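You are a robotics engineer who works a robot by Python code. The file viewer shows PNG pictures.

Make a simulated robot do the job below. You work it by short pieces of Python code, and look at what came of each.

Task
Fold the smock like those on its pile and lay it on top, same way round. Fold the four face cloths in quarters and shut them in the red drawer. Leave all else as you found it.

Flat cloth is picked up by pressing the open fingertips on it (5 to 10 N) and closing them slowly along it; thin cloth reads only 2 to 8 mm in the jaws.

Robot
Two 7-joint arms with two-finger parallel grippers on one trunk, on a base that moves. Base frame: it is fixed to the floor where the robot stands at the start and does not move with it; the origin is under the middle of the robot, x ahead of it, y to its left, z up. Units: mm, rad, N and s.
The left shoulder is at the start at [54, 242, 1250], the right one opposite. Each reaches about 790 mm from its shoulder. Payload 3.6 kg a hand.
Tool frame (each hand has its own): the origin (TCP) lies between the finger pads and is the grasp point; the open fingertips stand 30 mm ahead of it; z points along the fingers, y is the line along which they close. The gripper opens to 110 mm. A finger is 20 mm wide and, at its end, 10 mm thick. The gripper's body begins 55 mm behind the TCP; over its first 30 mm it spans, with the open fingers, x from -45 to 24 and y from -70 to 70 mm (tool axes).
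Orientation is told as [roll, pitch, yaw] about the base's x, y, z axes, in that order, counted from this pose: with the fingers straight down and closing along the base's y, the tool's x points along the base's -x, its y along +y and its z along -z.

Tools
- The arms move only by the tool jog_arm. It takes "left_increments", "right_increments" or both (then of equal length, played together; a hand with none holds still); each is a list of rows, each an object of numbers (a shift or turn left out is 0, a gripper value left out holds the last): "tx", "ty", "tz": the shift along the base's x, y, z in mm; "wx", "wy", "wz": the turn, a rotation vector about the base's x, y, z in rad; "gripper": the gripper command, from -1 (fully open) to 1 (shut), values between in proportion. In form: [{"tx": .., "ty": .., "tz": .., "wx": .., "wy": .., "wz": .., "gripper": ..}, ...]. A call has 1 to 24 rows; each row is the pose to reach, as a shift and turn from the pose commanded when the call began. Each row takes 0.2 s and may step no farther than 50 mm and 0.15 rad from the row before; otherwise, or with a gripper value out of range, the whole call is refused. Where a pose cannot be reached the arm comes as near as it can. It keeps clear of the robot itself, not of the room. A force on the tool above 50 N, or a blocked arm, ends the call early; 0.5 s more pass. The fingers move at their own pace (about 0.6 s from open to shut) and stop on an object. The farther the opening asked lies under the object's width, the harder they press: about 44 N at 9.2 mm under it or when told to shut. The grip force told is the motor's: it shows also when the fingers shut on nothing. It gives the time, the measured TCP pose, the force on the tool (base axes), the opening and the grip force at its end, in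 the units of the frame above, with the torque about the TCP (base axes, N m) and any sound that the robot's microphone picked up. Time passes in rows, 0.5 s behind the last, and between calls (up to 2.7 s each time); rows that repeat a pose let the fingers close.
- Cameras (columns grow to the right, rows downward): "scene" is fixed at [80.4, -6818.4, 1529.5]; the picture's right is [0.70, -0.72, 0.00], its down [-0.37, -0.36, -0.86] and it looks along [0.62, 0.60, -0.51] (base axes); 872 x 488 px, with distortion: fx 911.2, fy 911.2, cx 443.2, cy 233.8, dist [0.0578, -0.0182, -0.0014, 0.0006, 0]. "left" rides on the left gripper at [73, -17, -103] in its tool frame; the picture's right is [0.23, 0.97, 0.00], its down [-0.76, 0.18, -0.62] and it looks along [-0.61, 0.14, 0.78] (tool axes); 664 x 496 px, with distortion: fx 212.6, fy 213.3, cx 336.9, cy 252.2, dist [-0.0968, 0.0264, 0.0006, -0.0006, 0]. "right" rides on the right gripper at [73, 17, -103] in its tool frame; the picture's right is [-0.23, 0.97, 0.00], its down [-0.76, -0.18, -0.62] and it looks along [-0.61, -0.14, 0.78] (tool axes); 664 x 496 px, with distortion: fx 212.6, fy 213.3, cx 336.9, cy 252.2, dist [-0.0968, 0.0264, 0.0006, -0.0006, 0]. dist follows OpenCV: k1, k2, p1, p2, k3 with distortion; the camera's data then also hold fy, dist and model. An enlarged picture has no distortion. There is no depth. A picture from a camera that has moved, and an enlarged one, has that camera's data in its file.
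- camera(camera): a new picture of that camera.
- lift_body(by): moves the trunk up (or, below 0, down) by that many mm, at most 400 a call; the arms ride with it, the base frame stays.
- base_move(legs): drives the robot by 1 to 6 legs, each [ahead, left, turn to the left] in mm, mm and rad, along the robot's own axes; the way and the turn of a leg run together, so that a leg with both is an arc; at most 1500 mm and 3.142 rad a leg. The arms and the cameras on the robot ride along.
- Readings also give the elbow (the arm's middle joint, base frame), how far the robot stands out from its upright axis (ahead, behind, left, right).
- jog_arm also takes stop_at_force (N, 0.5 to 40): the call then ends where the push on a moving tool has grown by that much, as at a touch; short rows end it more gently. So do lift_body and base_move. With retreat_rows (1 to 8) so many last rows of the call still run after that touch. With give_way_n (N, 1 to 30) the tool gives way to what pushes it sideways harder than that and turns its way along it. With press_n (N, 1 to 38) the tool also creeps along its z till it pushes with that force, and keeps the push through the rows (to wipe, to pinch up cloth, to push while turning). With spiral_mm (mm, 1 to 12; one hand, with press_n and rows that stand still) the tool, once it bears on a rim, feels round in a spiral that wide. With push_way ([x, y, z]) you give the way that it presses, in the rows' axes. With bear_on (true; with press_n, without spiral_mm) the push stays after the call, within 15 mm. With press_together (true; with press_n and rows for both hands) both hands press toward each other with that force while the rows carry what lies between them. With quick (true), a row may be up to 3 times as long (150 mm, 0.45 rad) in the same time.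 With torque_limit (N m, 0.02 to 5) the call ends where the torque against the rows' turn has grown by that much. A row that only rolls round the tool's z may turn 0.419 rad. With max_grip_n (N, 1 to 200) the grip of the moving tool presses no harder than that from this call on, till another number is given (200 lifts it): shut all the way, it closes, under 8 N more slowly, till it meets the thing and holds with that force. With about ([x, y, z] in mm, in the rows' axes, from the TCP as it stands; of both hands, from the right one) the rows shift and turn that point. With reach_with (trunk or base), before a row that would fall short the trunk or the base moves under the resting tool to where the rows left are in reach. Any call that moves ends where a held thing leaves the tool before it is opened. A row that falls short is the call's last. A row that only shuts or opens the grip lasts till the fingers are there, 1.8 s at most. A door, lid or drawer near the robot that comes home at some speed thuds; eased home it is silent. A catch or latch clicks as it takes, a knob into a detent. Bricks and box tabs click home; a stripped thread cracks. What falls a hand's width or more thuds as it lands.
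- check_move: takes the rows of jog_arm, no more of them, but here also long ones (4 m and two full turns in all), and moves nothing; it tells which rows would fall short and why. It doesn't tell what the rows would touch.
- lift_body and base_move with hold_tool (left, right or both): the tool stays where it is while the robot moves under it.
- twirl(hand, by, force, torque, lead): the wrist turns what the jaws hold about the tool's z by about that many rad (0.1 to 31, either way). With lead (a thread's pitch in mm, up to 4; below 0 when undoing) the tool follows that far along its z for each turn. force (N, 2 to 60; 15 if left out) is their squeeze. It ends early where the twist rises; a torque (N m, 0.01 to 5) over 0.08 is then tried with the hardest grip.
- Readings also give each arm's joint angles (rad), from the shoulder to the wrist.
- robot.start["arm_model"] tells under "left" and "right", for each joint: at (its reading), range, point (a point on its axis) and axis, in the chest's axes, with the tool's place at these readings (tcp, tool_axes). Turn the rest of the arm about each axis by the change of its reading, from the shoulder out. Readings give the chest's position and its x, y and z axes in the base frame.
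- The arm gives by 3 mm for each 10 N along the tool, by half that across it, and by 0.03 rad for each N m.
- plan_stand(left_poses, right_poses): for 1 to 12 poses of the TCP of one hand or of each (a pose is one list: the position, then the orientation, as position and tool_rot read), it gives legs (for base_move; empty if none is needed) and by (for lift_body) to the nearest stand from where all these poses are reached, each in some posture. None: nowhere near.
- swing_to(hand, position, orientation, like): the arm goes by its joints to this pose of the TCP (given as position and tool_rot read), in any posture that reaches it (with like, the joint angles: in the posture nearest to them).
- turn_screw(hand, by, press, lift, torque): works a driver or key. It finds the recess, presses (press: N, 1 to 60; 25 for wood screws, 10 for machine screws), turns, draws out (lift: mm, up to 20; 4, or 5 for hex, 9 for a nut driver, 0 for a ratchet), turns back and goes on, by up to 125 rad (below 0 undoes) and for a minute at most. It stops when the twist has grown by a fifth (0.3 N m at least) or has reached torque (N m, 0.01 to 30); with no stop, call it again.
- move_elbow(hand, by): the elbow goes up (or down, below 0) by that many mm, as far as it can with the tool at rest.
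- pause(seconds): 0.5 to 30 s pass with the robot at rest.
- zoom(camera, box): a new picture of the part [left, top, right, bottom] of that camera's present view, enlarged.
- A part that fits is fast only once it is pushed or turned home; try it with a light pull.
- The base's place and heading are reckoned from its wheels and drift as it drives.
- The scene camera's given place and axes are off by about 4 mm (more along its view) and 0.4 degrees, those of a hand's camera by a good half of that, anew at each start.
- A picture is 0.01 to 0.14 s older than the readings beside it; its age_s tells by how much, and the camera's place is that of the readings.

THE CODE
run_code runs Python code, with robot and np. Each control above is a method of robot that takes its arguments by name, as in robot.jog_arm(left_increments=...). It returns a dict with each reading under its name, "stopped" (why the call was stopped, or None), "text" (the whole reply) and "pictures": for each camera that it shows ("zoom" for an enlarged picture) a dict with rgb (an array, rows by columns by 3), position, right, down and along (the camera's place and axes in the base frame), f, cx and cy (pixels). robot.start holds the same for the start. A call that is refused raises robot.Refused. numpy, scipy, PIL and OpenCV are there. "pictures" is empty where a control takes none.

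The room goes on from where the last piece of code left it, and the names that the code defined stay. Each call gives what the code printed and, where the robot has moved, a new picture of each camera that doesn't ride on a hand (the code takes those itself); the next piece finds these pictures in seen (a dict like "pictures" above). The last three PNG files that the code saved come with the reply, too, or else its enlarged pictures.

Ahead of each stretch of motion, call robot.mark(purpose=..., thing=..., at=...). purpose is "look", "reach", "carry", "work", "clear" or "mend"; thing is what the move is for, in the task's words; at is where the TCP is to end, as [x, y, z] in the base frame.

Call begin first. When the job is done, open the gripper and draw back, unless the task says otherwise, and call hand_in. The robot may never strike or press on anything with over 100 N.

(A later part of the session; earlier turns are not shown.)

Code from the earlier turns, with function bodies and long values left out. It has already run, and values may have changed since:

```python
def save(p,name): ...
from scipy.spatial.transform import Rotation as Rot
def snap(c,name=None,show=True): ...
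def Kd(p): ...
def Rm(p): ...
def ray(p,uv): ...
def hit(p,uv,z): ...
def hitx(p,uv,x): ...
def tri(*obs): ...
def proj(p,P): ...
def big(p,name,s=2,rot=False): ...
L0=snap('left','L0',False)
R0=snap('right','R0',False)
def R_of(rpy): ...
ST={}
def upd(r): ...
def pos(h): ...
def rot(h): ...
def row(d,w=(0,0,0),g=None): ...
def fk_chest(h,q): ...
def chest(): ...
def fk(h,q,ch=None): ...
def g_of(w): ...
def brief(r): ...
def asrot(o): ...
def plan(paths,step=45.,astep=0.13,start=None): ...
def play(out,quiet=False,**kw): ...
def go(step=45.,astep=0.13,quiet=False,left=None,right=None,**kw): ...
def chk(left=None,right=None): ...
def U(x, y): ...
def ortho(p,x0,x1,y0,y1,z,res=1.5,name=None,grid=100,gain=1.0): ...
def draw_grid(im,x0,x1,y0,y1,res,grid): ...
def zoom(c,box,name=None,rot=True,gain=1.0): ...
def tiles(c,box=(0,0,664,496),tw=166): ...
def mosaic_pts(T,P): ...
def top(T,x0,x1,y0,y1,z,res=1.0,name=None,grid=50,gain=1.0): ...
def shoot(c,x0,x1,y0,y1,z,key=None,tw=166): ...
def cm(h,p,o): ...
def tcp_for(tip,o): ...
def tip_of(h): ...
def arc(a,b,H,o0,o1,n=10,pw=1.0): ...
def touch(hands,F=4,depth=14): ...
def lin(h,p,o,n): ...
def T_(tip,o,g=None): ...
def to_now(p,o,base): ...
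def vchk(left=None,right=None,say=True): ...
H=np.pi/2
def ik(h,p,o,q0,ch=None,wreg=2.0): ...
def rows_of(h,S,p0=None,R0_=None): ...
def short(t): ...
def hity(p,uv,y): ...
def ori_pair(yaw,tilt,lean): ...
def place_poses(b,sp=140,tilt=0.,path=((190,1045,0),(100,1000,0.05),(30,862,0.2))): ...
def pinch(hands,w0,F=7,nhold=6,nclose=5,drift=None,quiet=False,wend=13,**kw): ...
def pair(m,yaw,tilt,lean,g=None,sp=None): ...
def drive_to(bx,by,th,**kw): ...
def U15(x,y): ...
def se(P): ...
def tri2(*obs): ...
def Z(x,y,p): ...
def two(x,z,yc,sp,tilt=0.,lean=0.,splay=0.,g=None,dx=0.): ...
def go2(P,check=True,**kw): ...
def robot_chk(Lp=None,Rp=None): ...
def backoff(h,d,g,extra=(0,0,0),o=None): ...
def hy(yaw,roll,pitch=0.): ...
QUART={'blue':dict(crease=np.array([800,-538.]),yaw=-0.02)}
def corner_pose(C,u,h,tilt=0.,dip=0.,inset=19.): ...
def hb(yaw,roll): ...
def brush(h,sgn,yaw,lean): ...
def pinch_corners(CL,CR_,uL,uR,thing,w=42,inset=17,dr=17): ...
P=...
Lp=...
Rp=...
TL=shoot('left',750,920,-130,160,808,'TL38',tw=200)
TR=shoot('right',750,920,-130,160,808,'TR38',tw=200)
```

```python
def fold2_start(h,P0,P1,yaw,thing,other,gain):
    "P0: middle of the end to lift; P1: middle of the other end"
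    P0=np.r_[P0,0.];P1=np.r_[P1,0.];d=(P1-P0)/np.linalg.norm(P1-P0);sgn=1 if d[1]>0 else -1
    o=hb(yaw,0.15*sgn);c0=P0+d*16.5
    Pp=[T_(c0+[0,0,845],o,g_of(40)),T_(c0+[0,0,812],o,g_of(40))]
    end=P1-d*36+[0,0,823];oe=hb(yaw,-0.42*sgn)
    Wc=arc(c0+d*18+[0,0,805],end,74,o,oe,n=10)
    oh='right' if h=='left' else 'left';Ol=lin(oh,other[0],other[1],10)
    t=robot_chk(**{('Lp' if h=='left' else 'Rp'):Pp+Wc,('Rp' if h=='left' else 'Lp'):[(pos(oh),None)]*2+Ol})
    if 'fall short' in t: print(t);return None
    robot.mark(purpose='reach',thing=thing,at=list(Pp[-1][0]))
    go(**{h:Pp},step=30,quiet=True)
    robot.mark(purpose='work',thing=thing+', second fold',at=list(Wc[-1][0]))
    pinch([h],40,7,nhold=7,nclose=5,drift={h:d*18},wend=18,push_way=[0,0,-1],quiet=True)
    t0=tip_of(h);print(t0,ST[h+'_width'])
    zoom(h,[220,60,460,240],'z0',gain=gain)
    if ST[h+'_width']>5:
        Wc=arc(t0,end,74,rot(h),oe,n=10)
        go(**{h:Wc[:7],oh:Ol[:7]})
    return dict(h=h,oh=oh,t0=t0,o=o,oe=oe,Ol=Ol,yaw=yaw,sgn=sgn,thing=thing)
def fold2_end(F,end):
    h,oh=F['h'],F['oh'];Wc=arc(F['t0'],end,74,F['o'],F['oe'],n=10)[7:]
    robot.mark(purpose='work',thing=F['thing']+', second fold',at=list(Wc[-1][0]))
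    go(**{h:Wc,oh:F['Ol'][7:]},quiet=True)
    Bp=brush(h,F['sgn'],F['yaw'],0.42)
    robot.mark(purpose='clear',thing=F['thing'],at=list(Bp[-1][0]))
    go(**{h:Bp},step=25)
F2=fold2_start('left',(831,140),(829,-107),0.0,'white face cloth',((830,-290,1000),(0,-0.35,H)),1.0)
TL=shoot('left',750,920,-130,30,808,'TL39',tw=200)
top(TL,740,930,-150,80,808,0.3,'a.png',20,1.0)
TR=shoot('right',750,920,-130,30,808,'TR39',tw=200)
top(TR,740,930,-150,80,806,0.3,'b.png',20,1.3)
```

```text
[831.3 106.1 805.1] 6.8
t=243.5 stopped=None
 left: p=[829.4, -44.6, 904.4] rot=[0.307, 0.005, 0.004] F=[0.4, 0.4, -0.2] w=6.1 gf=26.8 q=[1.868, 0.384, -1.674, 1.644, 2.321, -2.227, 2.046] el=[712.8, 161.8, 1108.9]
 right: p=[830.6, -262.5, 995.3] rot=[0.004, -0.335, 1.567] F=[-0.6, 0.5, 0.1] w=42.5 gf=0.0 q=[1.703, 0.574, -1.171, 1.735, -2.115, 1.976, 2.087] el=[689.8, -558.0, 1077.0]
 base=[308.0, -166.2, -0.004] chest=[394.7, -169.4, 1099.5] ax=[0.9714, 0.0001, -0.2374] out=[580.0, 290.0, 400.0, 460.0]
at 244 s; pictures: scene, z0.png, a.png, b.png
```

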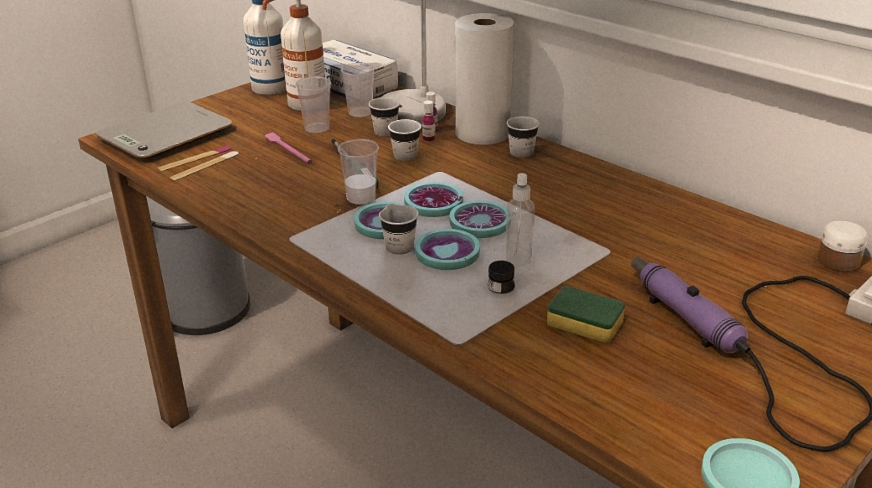

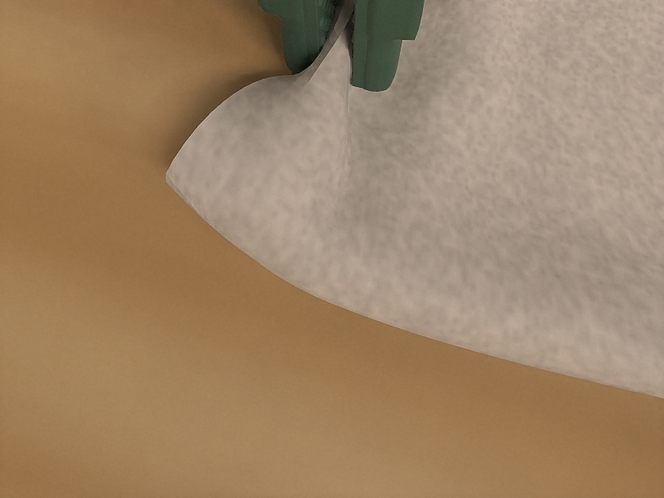

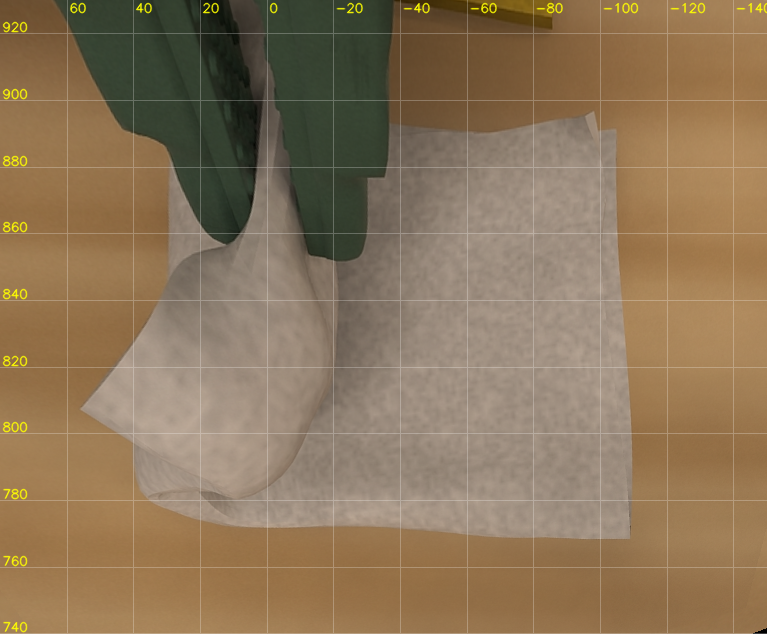

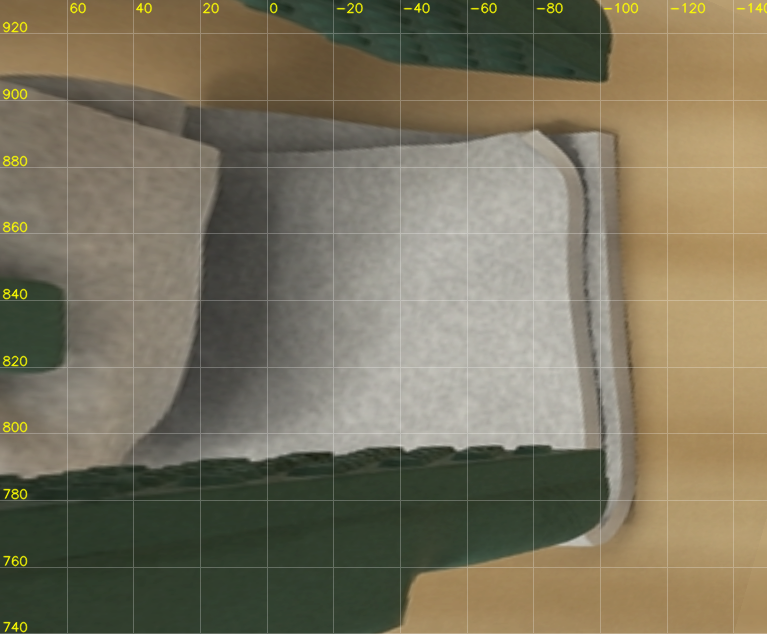

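```python
fold2_end(F2,np.array([829,-68,823.]))
TL=shoot('left',750,920,-130,40,815,'TL40',tw=200)
top(TL,740,930,-140,60,816,0.25,'a.png',20,1.0)
zoom('right',[250,120,450,270],'z1',gain=1.4)
```

```text
t=247.1 stopped=None
 left: p=[829.2, -67.9, 947.8] rot=[0.002, 0.0, 0.002] F=[0.5, 0.3, 0.1] w=41.1 gf=0.0 q=[1.813, 0.48, -1.443, 1.698, 2.307, -2.101, 1.939] el=[703.0, 190.0, 1101.1]
 right: p=[830.1, -291.0, 999.7] rot=[-0.003, -0.354, 1.578] F=[-0.2, 0.5, -0.1] w=42.5 gf=0.1 q=[1.691, 0.656, -1.15, 1.759, -2.082, 1.974, 2.028] el=[676.0, -581.1, 1078.0]
 base=[308.0, -166.3, -0.004] chest=[394.2, -169.9, 1100.7] ax=[0.9718, 0.0, -0.236] out=[580.0, 290.0, 430.0, 490.0]
at 247 s; pictures: scene, a.png, z1.png
```

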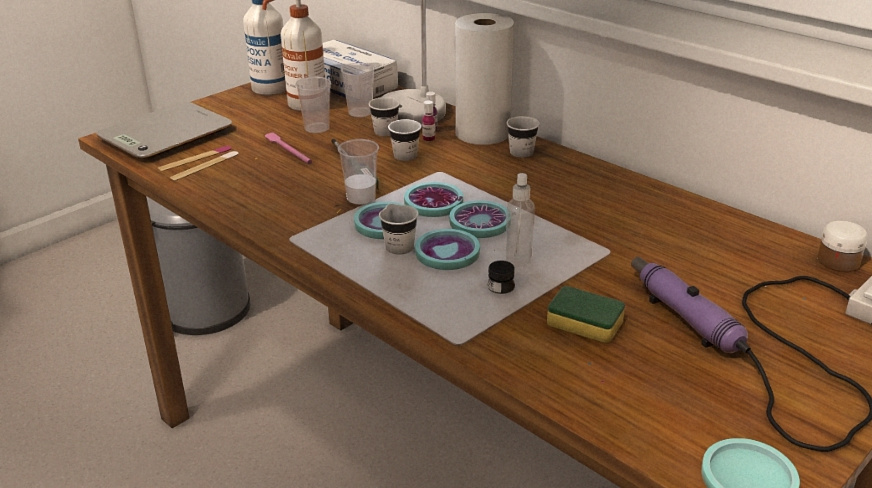

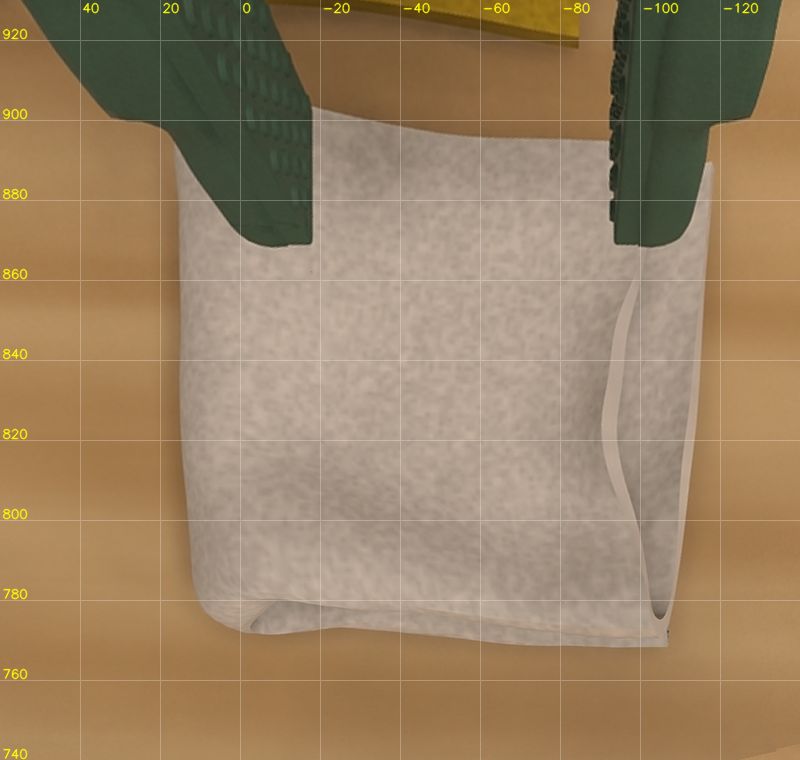

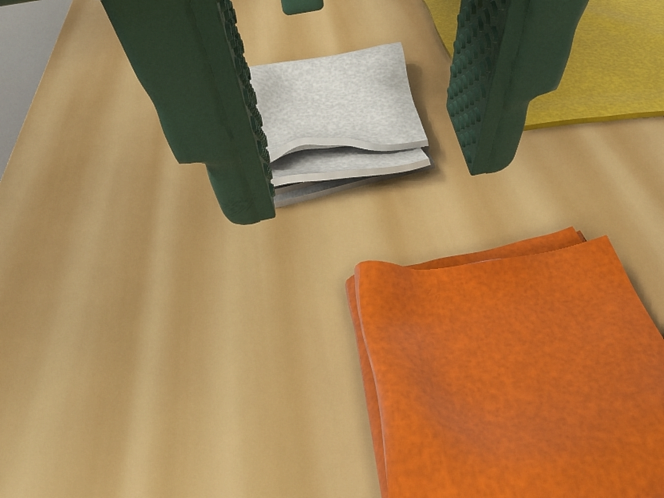

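```python
QUART['white']=dict(crease=np.array([836,15.]),yaw=0.0)
for b in [(415,-115,0),(415,-100,0.06)]:
  for ln in (0.4,0.3):
    P=[two(950,810,40,198,0,0,-0.75),two(860,895,38,198,0.2,0.15,-0.2),two(1017,814,30,196,0.25,ln,0.25)]
    print(b,ln,short(vchk([(a[0],a[1],b) for a,_ in P],[(c_[0],c_[1],b) for _,c_ in P],False)))
```

```text
(415, -115, 0) 0.4 right hand : row 3 (row 3: the arm is stretched; short by 19.0 mm and 0.052 rad; the last pose is in reach with the tru
(415, -115, 0) 0.3 OK
(415, -100, 0.06) 0.4 OK
(415, -100, 0.06) 0.3 OK
at 247 s; pictures: scene
```

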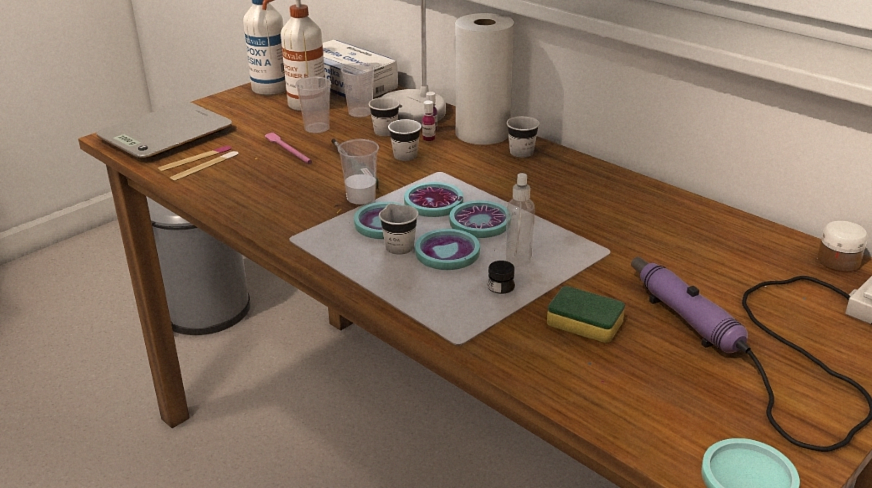

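```python
robot.mark(purpose='reach',thing='yellow face cloth corners',at=[945,-70,910])
r=drive_to(411,-122,0.08)
Lp=[([950,80,950],(0,0,-1.1),g_of(42)),([962,146,912],(0,0,-2.4),g_of(42))]
Rp=[([950,-150,960],(0,-0.1,2.1),g_of(42)),([945,-72,912],(0,0,2.55),g_of(42))]
r=go2(list(zip(Lp,Rp)),astep=0.145)
TL=shoot('left',900,1020,70,200,806,'TL41',tw=180)
top(TL,880,1040,40,220,805,0.25,'a.png',10,1.0)
TR=shoot('right',880,1020,-130,0,806,'TR41',tw=180)
top(TR,860,1020,-160,20,805,0.25,'b.png',10,1.3)
```

```text
t=249.4 stopped=None
 left: p=[922.2, 18.1, 948.4] rot=[0.003, 0.0, 0.086] F=[0.3, -0.1, 0.0] w=41.1 gf=0.2 q=[1.815, 0.476, -1.445, 1.696, 2.309, -2.101, 1.941] el=[774.9, 263.9, 1101.9]
 right: p=[941.6, -203.3, 999.8] rot=[-0.004, -0.354, 1.661] F=[-0.6, 0.3, -0.1] w=42.5 gf=0.1 q=[1.693, 0.654, -1.15, 1.758, -2.084, 1.974, 2.028] el=[811.9, -505.0, 1077.9]
 base=[410.7, -125.8, 0.083] chest=[497.1, -119.5, 1100.8] ax=[0.9685, 0.081, -0.2356] out=[580.0, 300.0, 430.0, 480.0]
t=253.5 stopped=None
 left: p=[962.5, 146.2, 911.5] rot=[0.003, -0.005, -2.4] F=[0.0, 0.2, 0.2] w=41.1 gf=0.1 q=[1.445, 0.627, -1.002, 1.564, 2.206, -2.443, -0.738] el=[736.1, 307.1, 1016.0]
 right: p=[945.3, -71.7, 912.2] rot=[0.002, 0.004, 2.55] F=[0.4, 0.1, 0.2] w=42.5 gf=0.0 q=[1.817, 0.133, -1.564, 1.384, -2.19, 1.927, 1.304] el=[849.1, -344.2, 1099.9]
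 base=[410.7, -125.8, 0.083] chest=[497.2, -119.2, 1101.1] ax=[0.9685, 0.0809, -0.2355] out=[640.0, 300.0, 480.0, 310.0]
at 253 s; pictures: scene, a.png, b.png
```

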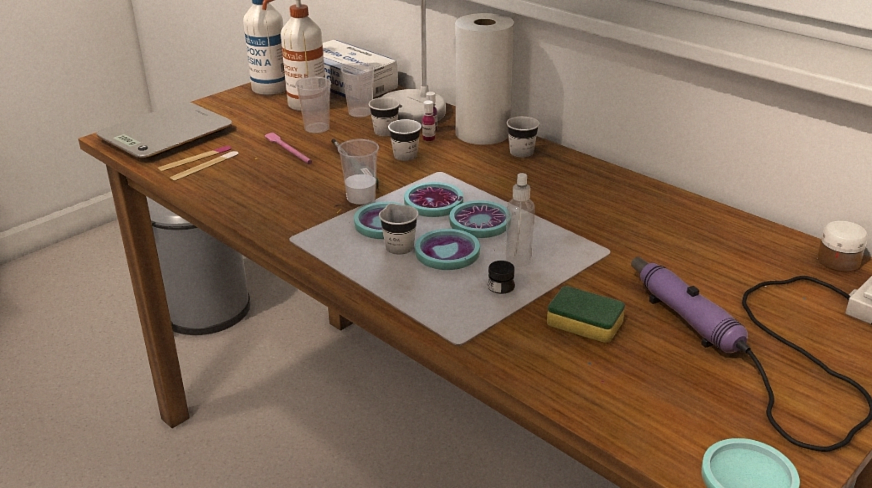

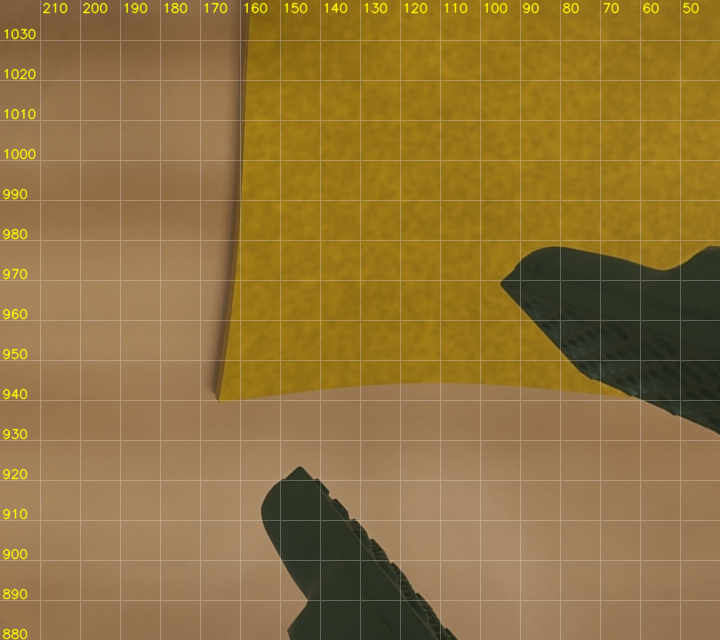

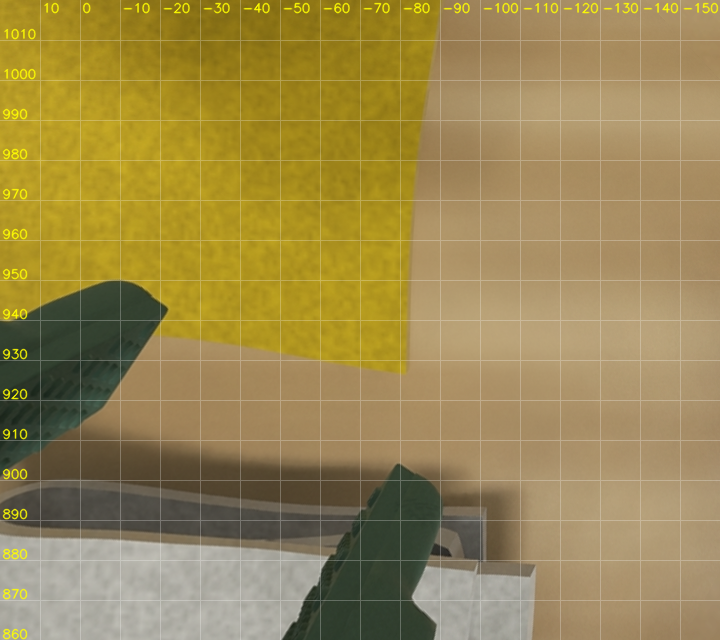

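```python
pinch_corners((940,165.5),(926.5,-82),(0.68,-0.73),(0.72,0.69),'yellow face cloth corners')
assert ST['left_width']>1.5 and ST['right_width']>1.5
m=(tip_of('left')+tip_of('right'))/2;sp=np.linalg.norm(tip_of('left')-tip_of('right'))
P=[two(m[0],840,m[1],sp,0.03,0.03,-0.68,dx=6),two(m[0]-15,885,m[1],sp,0.12,0.05,-0.45,dx=6),two(910,910,m[1]-2,sp,0.2,0.08,-0.3,dx=5),two(882,915,m[1]-4,sp,0.2,0.12,-0.2,dx=5)]
robot.mark(purpose='work',thing='yellow face cloth, first fold',at=list(P[-1][1][0]))
r=go2(P,step=22)
TL=shoot('left',930,1080,20,190,806,'TL42',tw=200)
top(TL,880,1100,-60,210,806,0.3,'a.png',20,1.0)
TR=shoot('right',930,1080,-130,40,806,'TR42',tw=200)
top(TR,880,1100,-150,120,806,0.3,'b.png',20,1.3)
```

```text
t=257.8 stopped=None
 left: p=[961.2, 142.3, 832.7] rot=[0.051, 0.004, -2.391] F=[-1.6, 1.2, 6.1] w=2.7 gf=43.7 q=[1.203, 0.595, -0.887, 1.573, 1.876, -2.255, -0.93] el=[715.0, 298.1, 957.9]
 right: p=[948.4, -59.9, 830.6] rot=[-0.052, -0.007, 2.333] F=[-1.0, -1.5, 6.4] w=3.4 gf=44.3 q=[1.628, 0.112, -1.566, 1.346, -2.313, 1.77, 1.583] el=[844.0, -339.1, 1041.0]
 base=[410.7, -125.8, 0.083] chest=[496.1, -119.4, 1101.2] ax=[0.9688, 0.081, -0.2344] out=[640.0, 300.0, 480.0, 310.0]
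[962.3 141.3 802.7] [949.4 -58.7 800.6] 200.36473949547957
t=260.2 stopped=None
 left: p=[892.4, 142.6, 940.7] rot=[-0.127, -0.222, -1.749] F=[0.2, -0.8, 0.0] w=2.4 gf=44.0 q=[1.581, 0.836, -1.169, 1.744, 2.529, -2.253, -0.112] el=[702.8, 355.1, 1056.2]
 right: p=[883.3, -68.5, 941.6] rot=[0.117, -0.218, 1.754] F=[-0.2, 1.4, -0.2] w=3.1 gf=44.1 q=[1.67, 0.239, -1.304, 1.63, -2.182, 2.005, 2.176] el=[846.9, -378.9, 1061.8]
 base=[410.7, -125.8, 0.083] chest=[497.4, -119.2, 1101.1] ax=[0.9685, 0.0809, -0.2357] out=[590.0, 300.0, 530.0, 350.0]
at 260 s; pictures: scene, a.png, b.png
```

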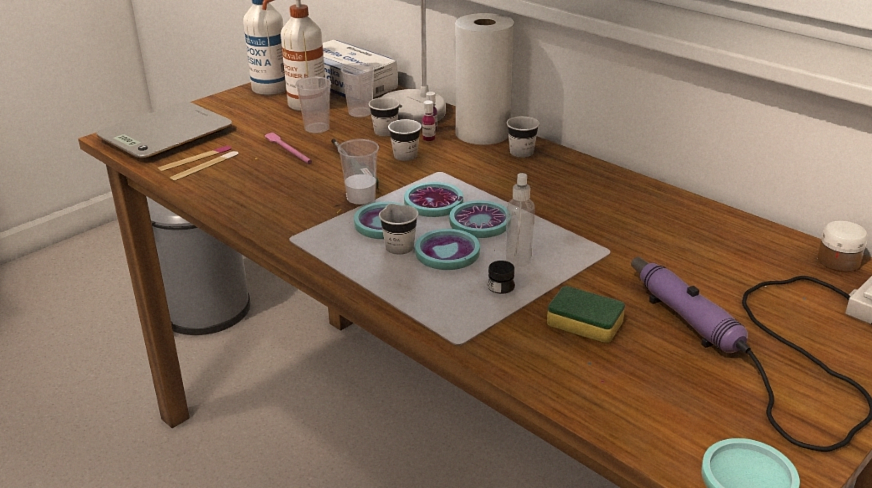

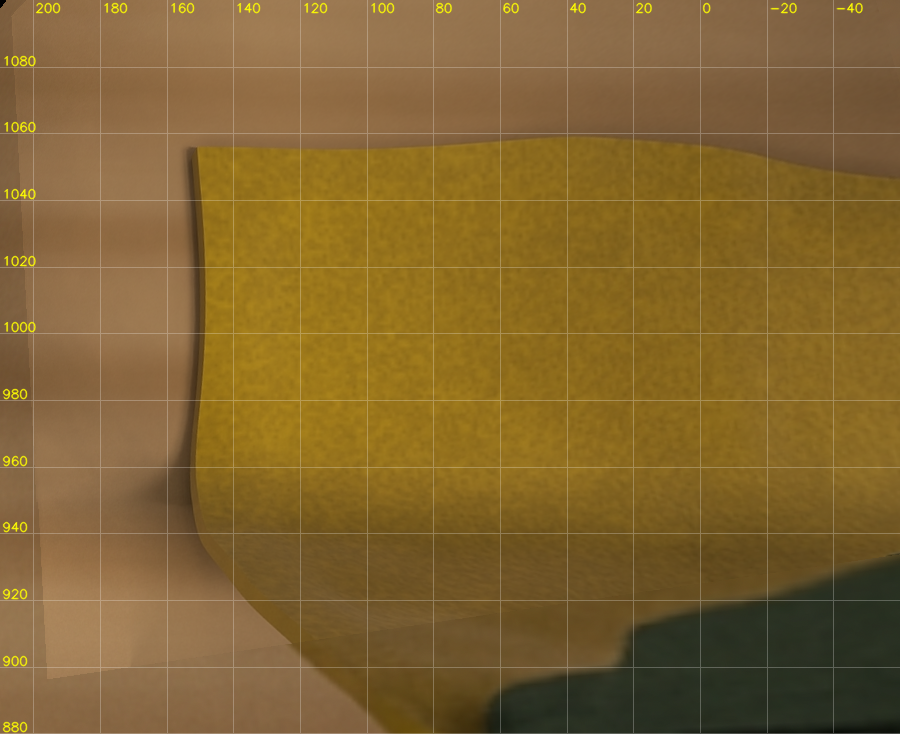

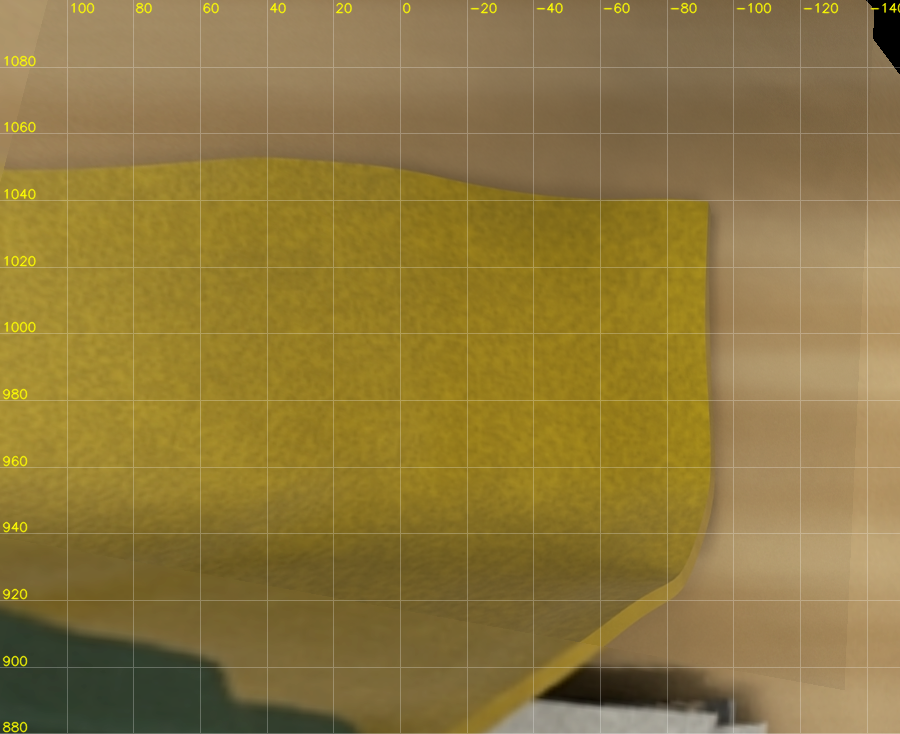

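```python
for ln in (0.4,0.33,0.27,0.2,0.12):
    P=[two(925,902,35,200,0.22,0.4*ln,-0.05,dx=6),two(980,877,32,199,0.25,0.7*ln,0.1,dx=7),two(1015,842,30,198,0.25,0.9*ln,0.2,dx=7),two(1026,814,30,197,0.25,ln,0.25,dx=7)]
    t=short(robot_chk([a for a,b in P],[b for a,b in P]));print(ln,t)
    if t=='OK': break
robot.mark(purpose='work',thing='yellow face cloth, first fold',at=list(P[-1][1][0]))
r=go2(P,step=22,quiet=True)
robot.mark(purpose='clear',thing='yellow face cloth',at=[995,138,915])
Lp=[backoff('left',0,14,(0,0,2)),backoff('left',8,28,(0,0,5)),backoff('left',40,40,(-8,0,5)),([1005,138,925],(0,0,-0.55),g_of(42)),([995,136,915],(0,0,-0.05),g_of(40))]
Rp=[backoff('right',0,14,(0,0,2)),backoff('right',8,28,(0,0,5)),backoff('right',40,40,(-8,0,5)),([1000,-140,950],(0,-0.1,H),g_of(42)),([985,-190,985],(0,-0.3,H),g_of(42))]
r=go2(list(zip(Lp,Rp)),step=35,astep=0.14)
TL=shoot('left',910,1080,-120,170,808,'TL43',tw=200)
top(TL,890,1090,-130,190,808,0.3,'a.png',20,1.0)
TR=shoot('right',910,1080,-120,170,808,'TR43',tw=200)
top(TR,890,1090,-130,190,808,0.3,'b.png',20,1.3)
```

```text
0.4 left hand : row 4 (row 4: the arm is stretched; short by 17.0 mm and 0.035 rad; the last pose is in reach with the trun | right hand : row 4 (row 4: the arm is stretched; short by 5.0 mm and 0.017 rad; the last pose is in reach with the trun
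0.33 OK
t=265.9 stopped=None
 left: p=[995.3, 135.4, 914.7] rot=[0.002, 0.005, -0.051] F=[0.1, 0.2, -0.1] w=40.5 gf=0.1 q=[1.761, 0.597, -1.464, 1.381, 2.192, -2.021, 1.319] el=[756.0, 297.2, 1086.0]
 right: p=[986.2, -190.2, 985.8] rot=[-0.002, -0.304, 1.569] F=[0.0, 0.5, 0.1] w=40.5 gf=0.1 q=[1.721, 0.548, -1.211, 1.56, -2.157, 1.97, 2.019] el=[827.0, -474.1, 1081.9]
 base=[410.7, -125.8, 0.083] chest=[497.4, -119.1, 1100.5] ax=[0.9683, 0.081, -0.2362] out=[660.0, 300.0, 460.0, 460.0]
at 266 s; pictures: scene, a.png, b.png
```

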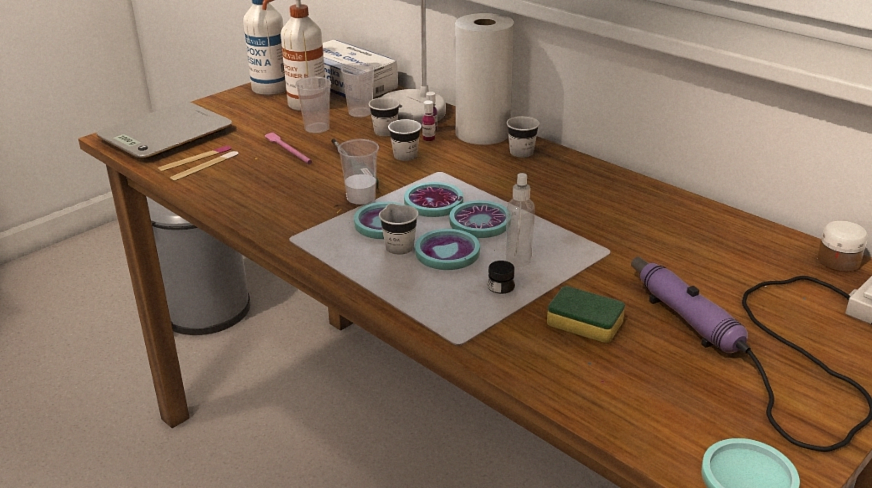

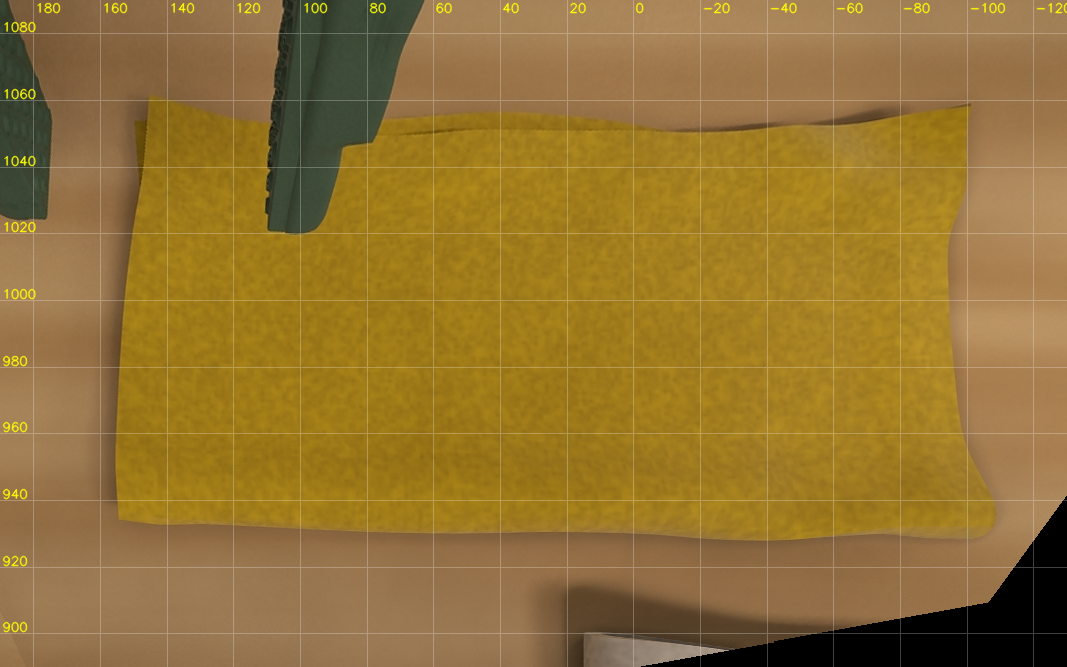

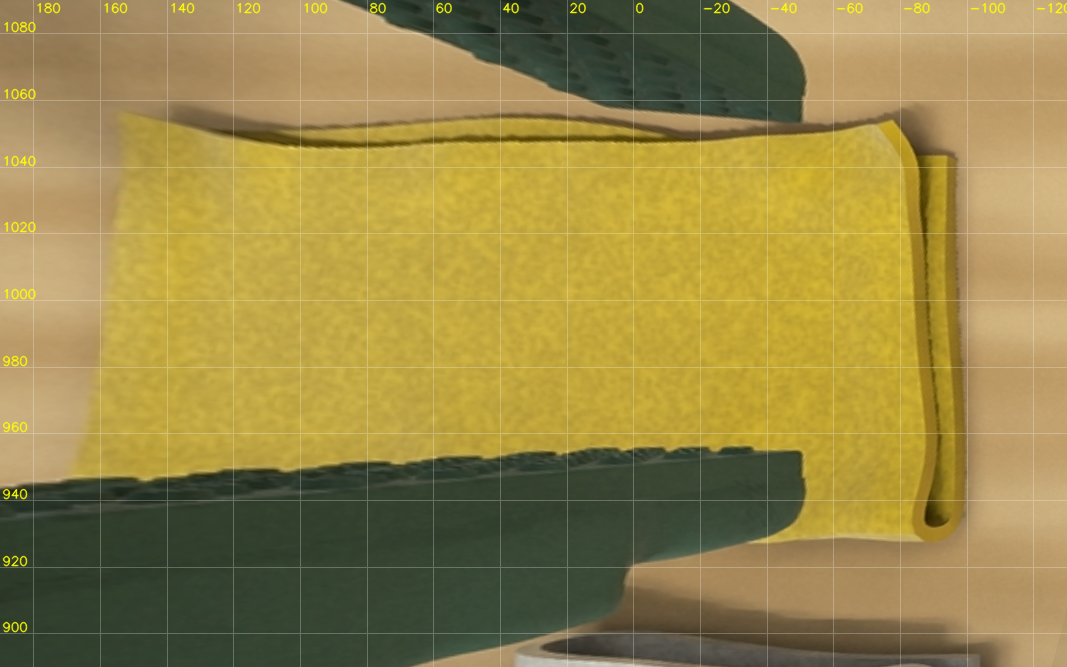

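```python
F2=fold2_start('left',(993,153),(988,-94),-0.02,'yellow face cloth',((975,-280,1000),(0,-0.35,H)),1.0)
if F2:
    TL=shoot('left',910,1080,-120,40,808,'TL44',tw=200)
    top(TL,890,1090,-130,90,808,0.3,'a.png',20,1.0)
    TR=shoot('right',910,1080,-120,40,808,'TR44',tw=200)
    top(TR,890,1090,-130,90,806,0.3,'b.png',20,1.3)
```

```text
[992.4 119.4 804.7] 7.1
t=272.1 stopped=None
 left: p=[989.2, -31.3, 904.2] rot=[0.307, 0.011, -0.014] F=[0.6, 0.5, 0.2] w=6.5 gf=35.0 q=[1.868, 0.047, -1.707, 1.134, 2.267, -2.155, 1.723] el=[809.1, 134.8, 1109.9]
 right: p=[978.2, -252.5, 995.8] rot=[0.0, -0.34, 1.567] F=[-0.2, 0.7, 0.3] w=40.5 gf=0.2 q=[1.703, 0.733, -1.168, 1.651, -2.093, 1.983, 1.936] el=[801.1, -526.0, 1080.9]
 base=[410.7, -125.8, 0.083] chest=[497.4, -118.9, 1100.4] ax=[0.9683, 0.081, -0.2363] out=[640.0, 300.0, 300.0, 510.0]
at 272 s; pictures: scene, z0.png, a.png, b.png
```

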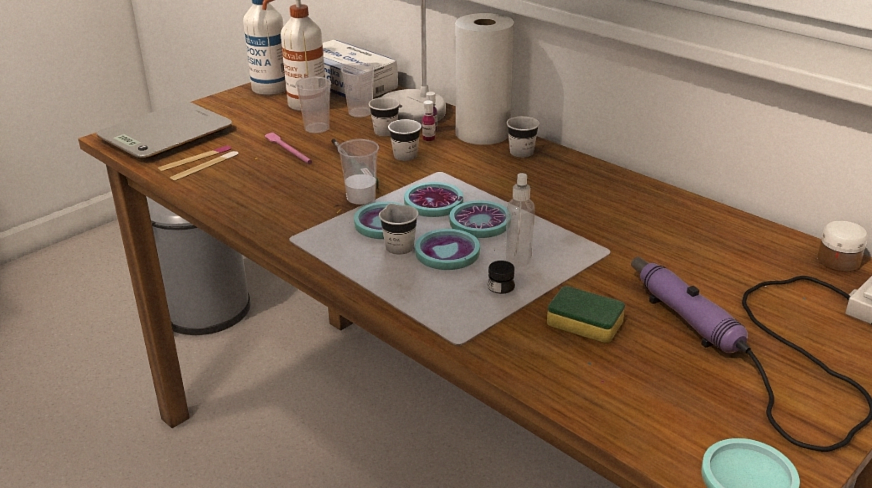

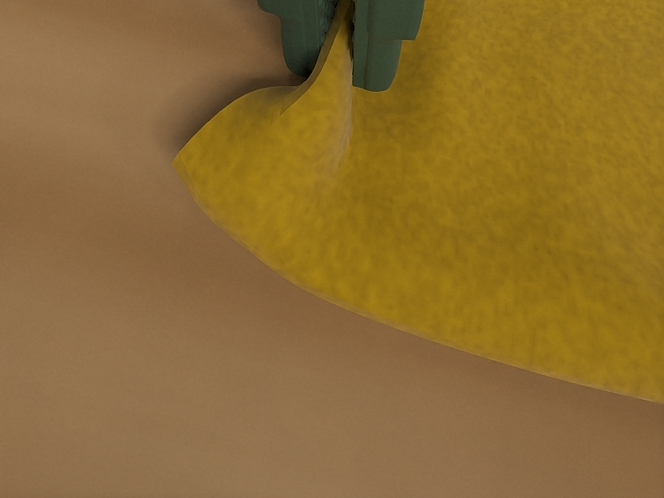

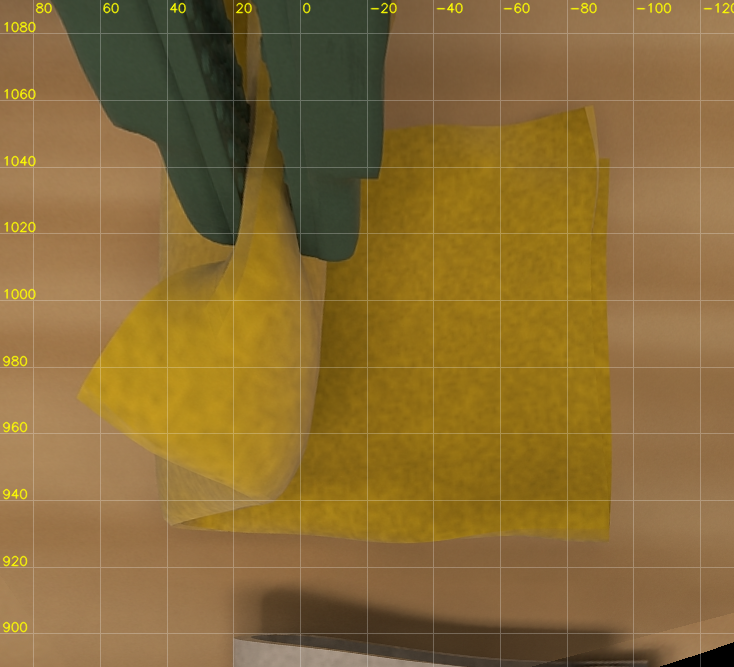

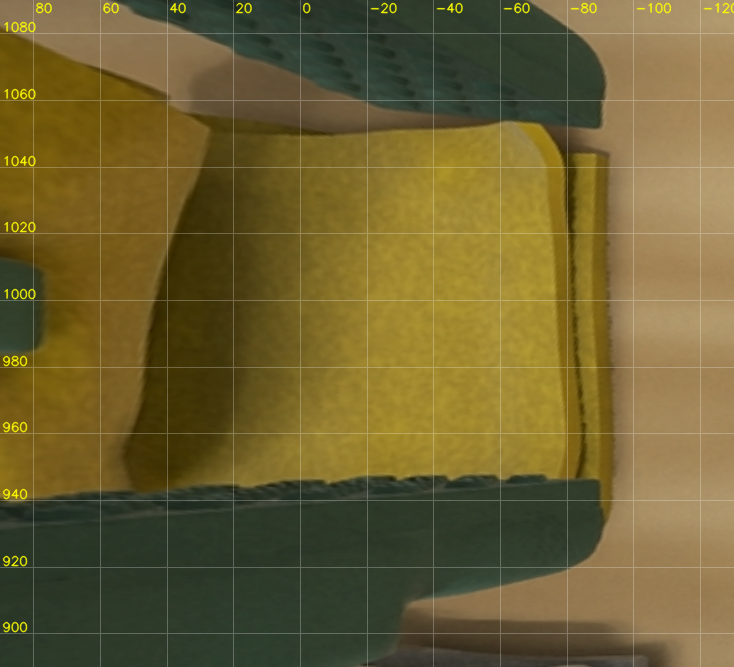

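```python
fold2_end(F2,np.array([988,-51,823.]))
TL=shoot('left',910,1080,-120,60,815,'TL45',tw=200)
top(TL,900,1090,-130,70,816,0.25,'a.png',20,1.0)
zoom('right',[250,120,450,270],'z1',gain=1.4)
# drawer geometry from the first pictures
for n,a,b in [('bar +y',(186,192),(524,162)),('bar -y',(81,173),(446,179))]:
    print(n,tri((L0,a),(R0,b)))
print('front corners', hitx(R0,(351,203),615.5),hitx(R0,(354,239),615.5),hitx(L0,(306,212),615.5),hitx(L0,(296,265),615.5))
print('table underside',hitx(L0,(373,279),612),hitx(L0,(373,292),612))
```

```text
t=275.7 stopped=None
 left: p=[988.2, -50.7, 948.5] rot=[0.002, 0.002, -0.023] F=[0.3, 0.0, -0.1] w=41.5 gf=0.0 q=[1.878, 0.168, -1.536, 1.232, 2.286, -2.009, 1.63] el=[805.1, 172.2, 1119.0]
 right: p=[975.5, -280.9, 999.4] rot=[0.002, -0.349, 1.575] F=[-0.2, 0.5, 0.3] w=40.5 gf=0.2 q=[1.705, 0.806, -1.159, 1.669, -2.063, 1.997, 1.873] el=[787.9, -544.9, 1083.1]
 base=[410.7, -125.8, 0.083] chest=[497.5, -119.4, 1100.4] ax=[0.9683, 0.0809, -0.2364] out=[640.0, 300.0, 330.0, 520.0]
bar +y (array([584.2,  40.4, 711.5]), [0.4, 0.4])
bar -y (array([583.8, -76.6, 717.2]), [0.5, 0.5])
front corners [ 615.5 -221.2  667.8] [ 615.5 -222.8  779.1] [615.5 185.9 646.7] [615.5 190.2 771.9]
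table underside [612.  279.1 776.8] [612.  276.5 796.9]
at 276 s; pictures: scene, a.png, z1.png
```

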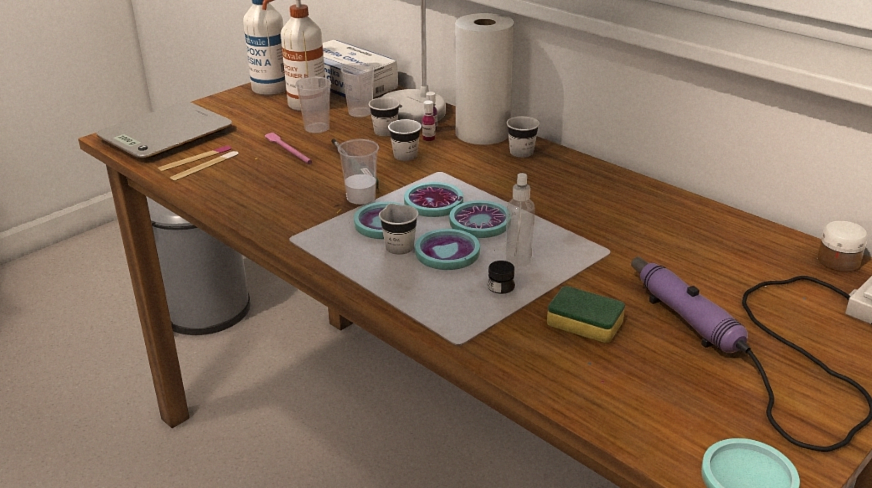

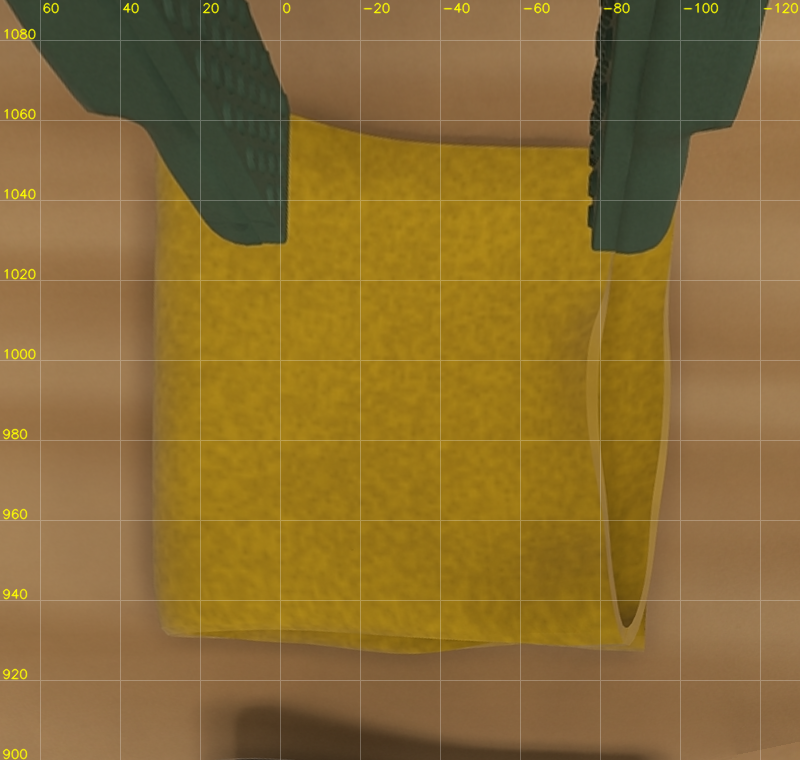

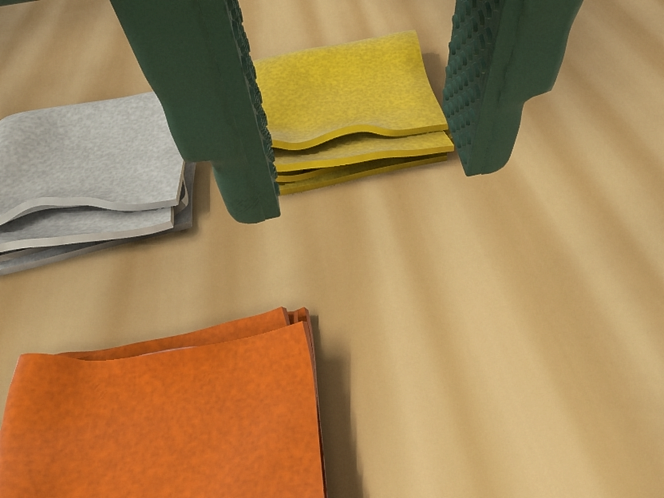

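```python
QUART['yellow']=dict(crease=np.array([995,32.]),yaw=-0.02)
robot.mark(purpose='reach',thing='red drawer handle',at=[520,-17,790])
r=drive_to(405,-462,0.0)
for pit in (0.8,0.95):
    oH=Rot.from_euler('y',-pit)*Rot.from_euler('z',-H)
    Lp=[([800,-200,960],Rot.from_euler('y',-0.15)*Rot.from_euler('z',-0.5)),([600,-17,930],Rot.from_euler('y',-0.45)*Rot.from_euler('z',-1.1)),([520,-17,800],oH),([582,-17,723],oH),([430,-17,723],oH),([300,-17,723],oH),([240,-17,723],oH)]
    print(pit,robot_chk(Lp,None)[:400])
```

```text
t=278.5 stopped=None
 left: p=[984.7, -435.5, 948.2] rot=[0.003, 0.001, -0.107] F=[0.2, 0.1, 0.1] w=41.5 gf=0.0 q=[1.878, 0.166, -1.536, 1.232, 2.286, -2.009, 1.63] el=[821.0, -197.9, 1118.8]
 right: p=[952.4, -663.3, 999.4] rot=[0.0, -0.349, 1.489] F=[0.1, 0.3, 0.5] w=40.5 gf=0.2 q=[1.705, 0.806, -1.159, 1.669, -2.063, 1.997, 1.873] el=[742.9, -910.1, 1082.9]
 base=[405.1, -462.6, -0.005] chest=[489.9, -462.1, 1100.3] ax=[0.9717, -0.0015, -0.2363] out=[640.0, 310.0, 330.0, 520.0]
0.8 left hand would fall short: row 2, 3, 4, 5, 6, 7 (row 2: joint 4 at its end (1 is at the shoulder); short by 242.0 mm and 0.593 rad; another posture of the arm reaches the last pose; with reach_with the robot looks for a place from which the rows are in reach)
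0.95 left hand would fall short: row 2, 3, 4, 5, 6, 7 (row 2: joint 4 at its end (1 is at the shoulder); short by 242.0 mm and 0.593 rad; another posture of the arm reaches the last pose; with reach_with the robot looks for a place from which the rows are in reach)
at 278 s; pictures: scene
```

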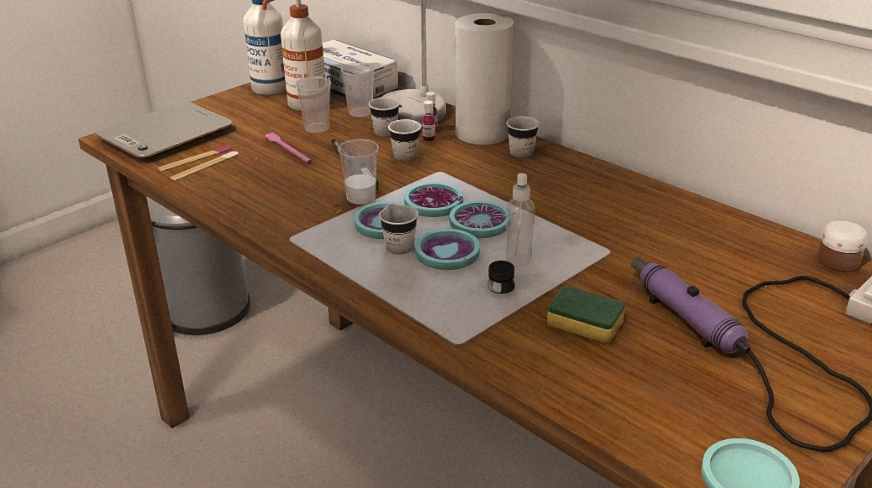

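```python
def oh_(pit,yaw=-H,side=0.): return Rot.from_euler('z',side)*Rot.from_euler('y',-pit)*Rot.from_euler('z',yaw)
for pit in (0.8,):
  for side in (0,-0.3):
    oH=oh_(pit,-H,side)
    Lp=[([860,-110,950],oh_(0.05,-0.4)),([720,70,930],oh_(0.25,-0.8)),([570,80,885],oh_(0.55,-1.3)),([515,0,795],oH),([582,-17,723],oH),([430,-17,723],oH),([340,-17,723],oH),([280,-17,723],oH),([230,-17,723],oH)]
    print(pit,side,robot_chk(Lp,None)[:400])
q=np.array(ST['left_joint angles'])
for p_,o_ in Lp:
    q,e1,e2=ik('left',np.array(p_,float),o_,q);print(np.round(q,2).tolist(),round(e1,1),fk('left',q)[2][3])
```

```text
0.8 0 left hand would fall short: row 4, 5, 6, 7, 8, 9 (row 4: the arm would meet the robot's body; short by 30.0 mm and 0.087 rad; another posture of the arm reaches the last pose; with reach_with the robot looks for a place from which the rows are in reach)
0.8 -0.3 left hand would fall short: row 5, 6, 7, 8, 9 (row 5: the arm would meet the robot's body; short by 98.0 mm and 0.0 rad; another posture of the arm reaches the last pose; with reach_with the robot looks for a place from which the rows are in reach)
[1.82, 1.28, -1.43, 2.05, 2.29, -2.04, 1.06] 0.0 [ 627.    69.8 1101.1]
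[2.14, 2.08, -1.7, 2.16, 2.1, -1.88, -0.11] 0.0 [ 390.5   66.1 1051. ]
[1.01, 2.57, -1.8, 2.26, 2.86, -0.35, -2.62] 8.1 [ 332.3  -26.5 1267.3]
[1.54, 2.57, -2.26, 2.2, 2.49, -0.52, -3.0] 39.9 [ 264.1  -31.3 1145. ]
[1.86, 2.57, -2.52, 2.12, 2.24, -0.41, -3.0] 3.6 [ 258.5  -35.9 1059.6]
[1.61, 2.57, -2.55, 2.13, 2.2, -0.36, -3.0] 62.0 [ 256.8  -36.4 1121.7]
[1.53, 2.57, -2.57, 2.07, 2.21, -0.41, -3.0] 92.9 [ 259.5  -36.8 1142.9]
[1.53, 2.57, -2.57, 1.95, 2.31, -0.58, -3.0] 111.6 [ 259.4  -36.8 1142.3]
[2.42, 2.57, 0.13, 0.12, 1.03, -2.86, -3.0] 67.5 [276.9 -53.1 968.4]
at 278 s; pictures: scene
```

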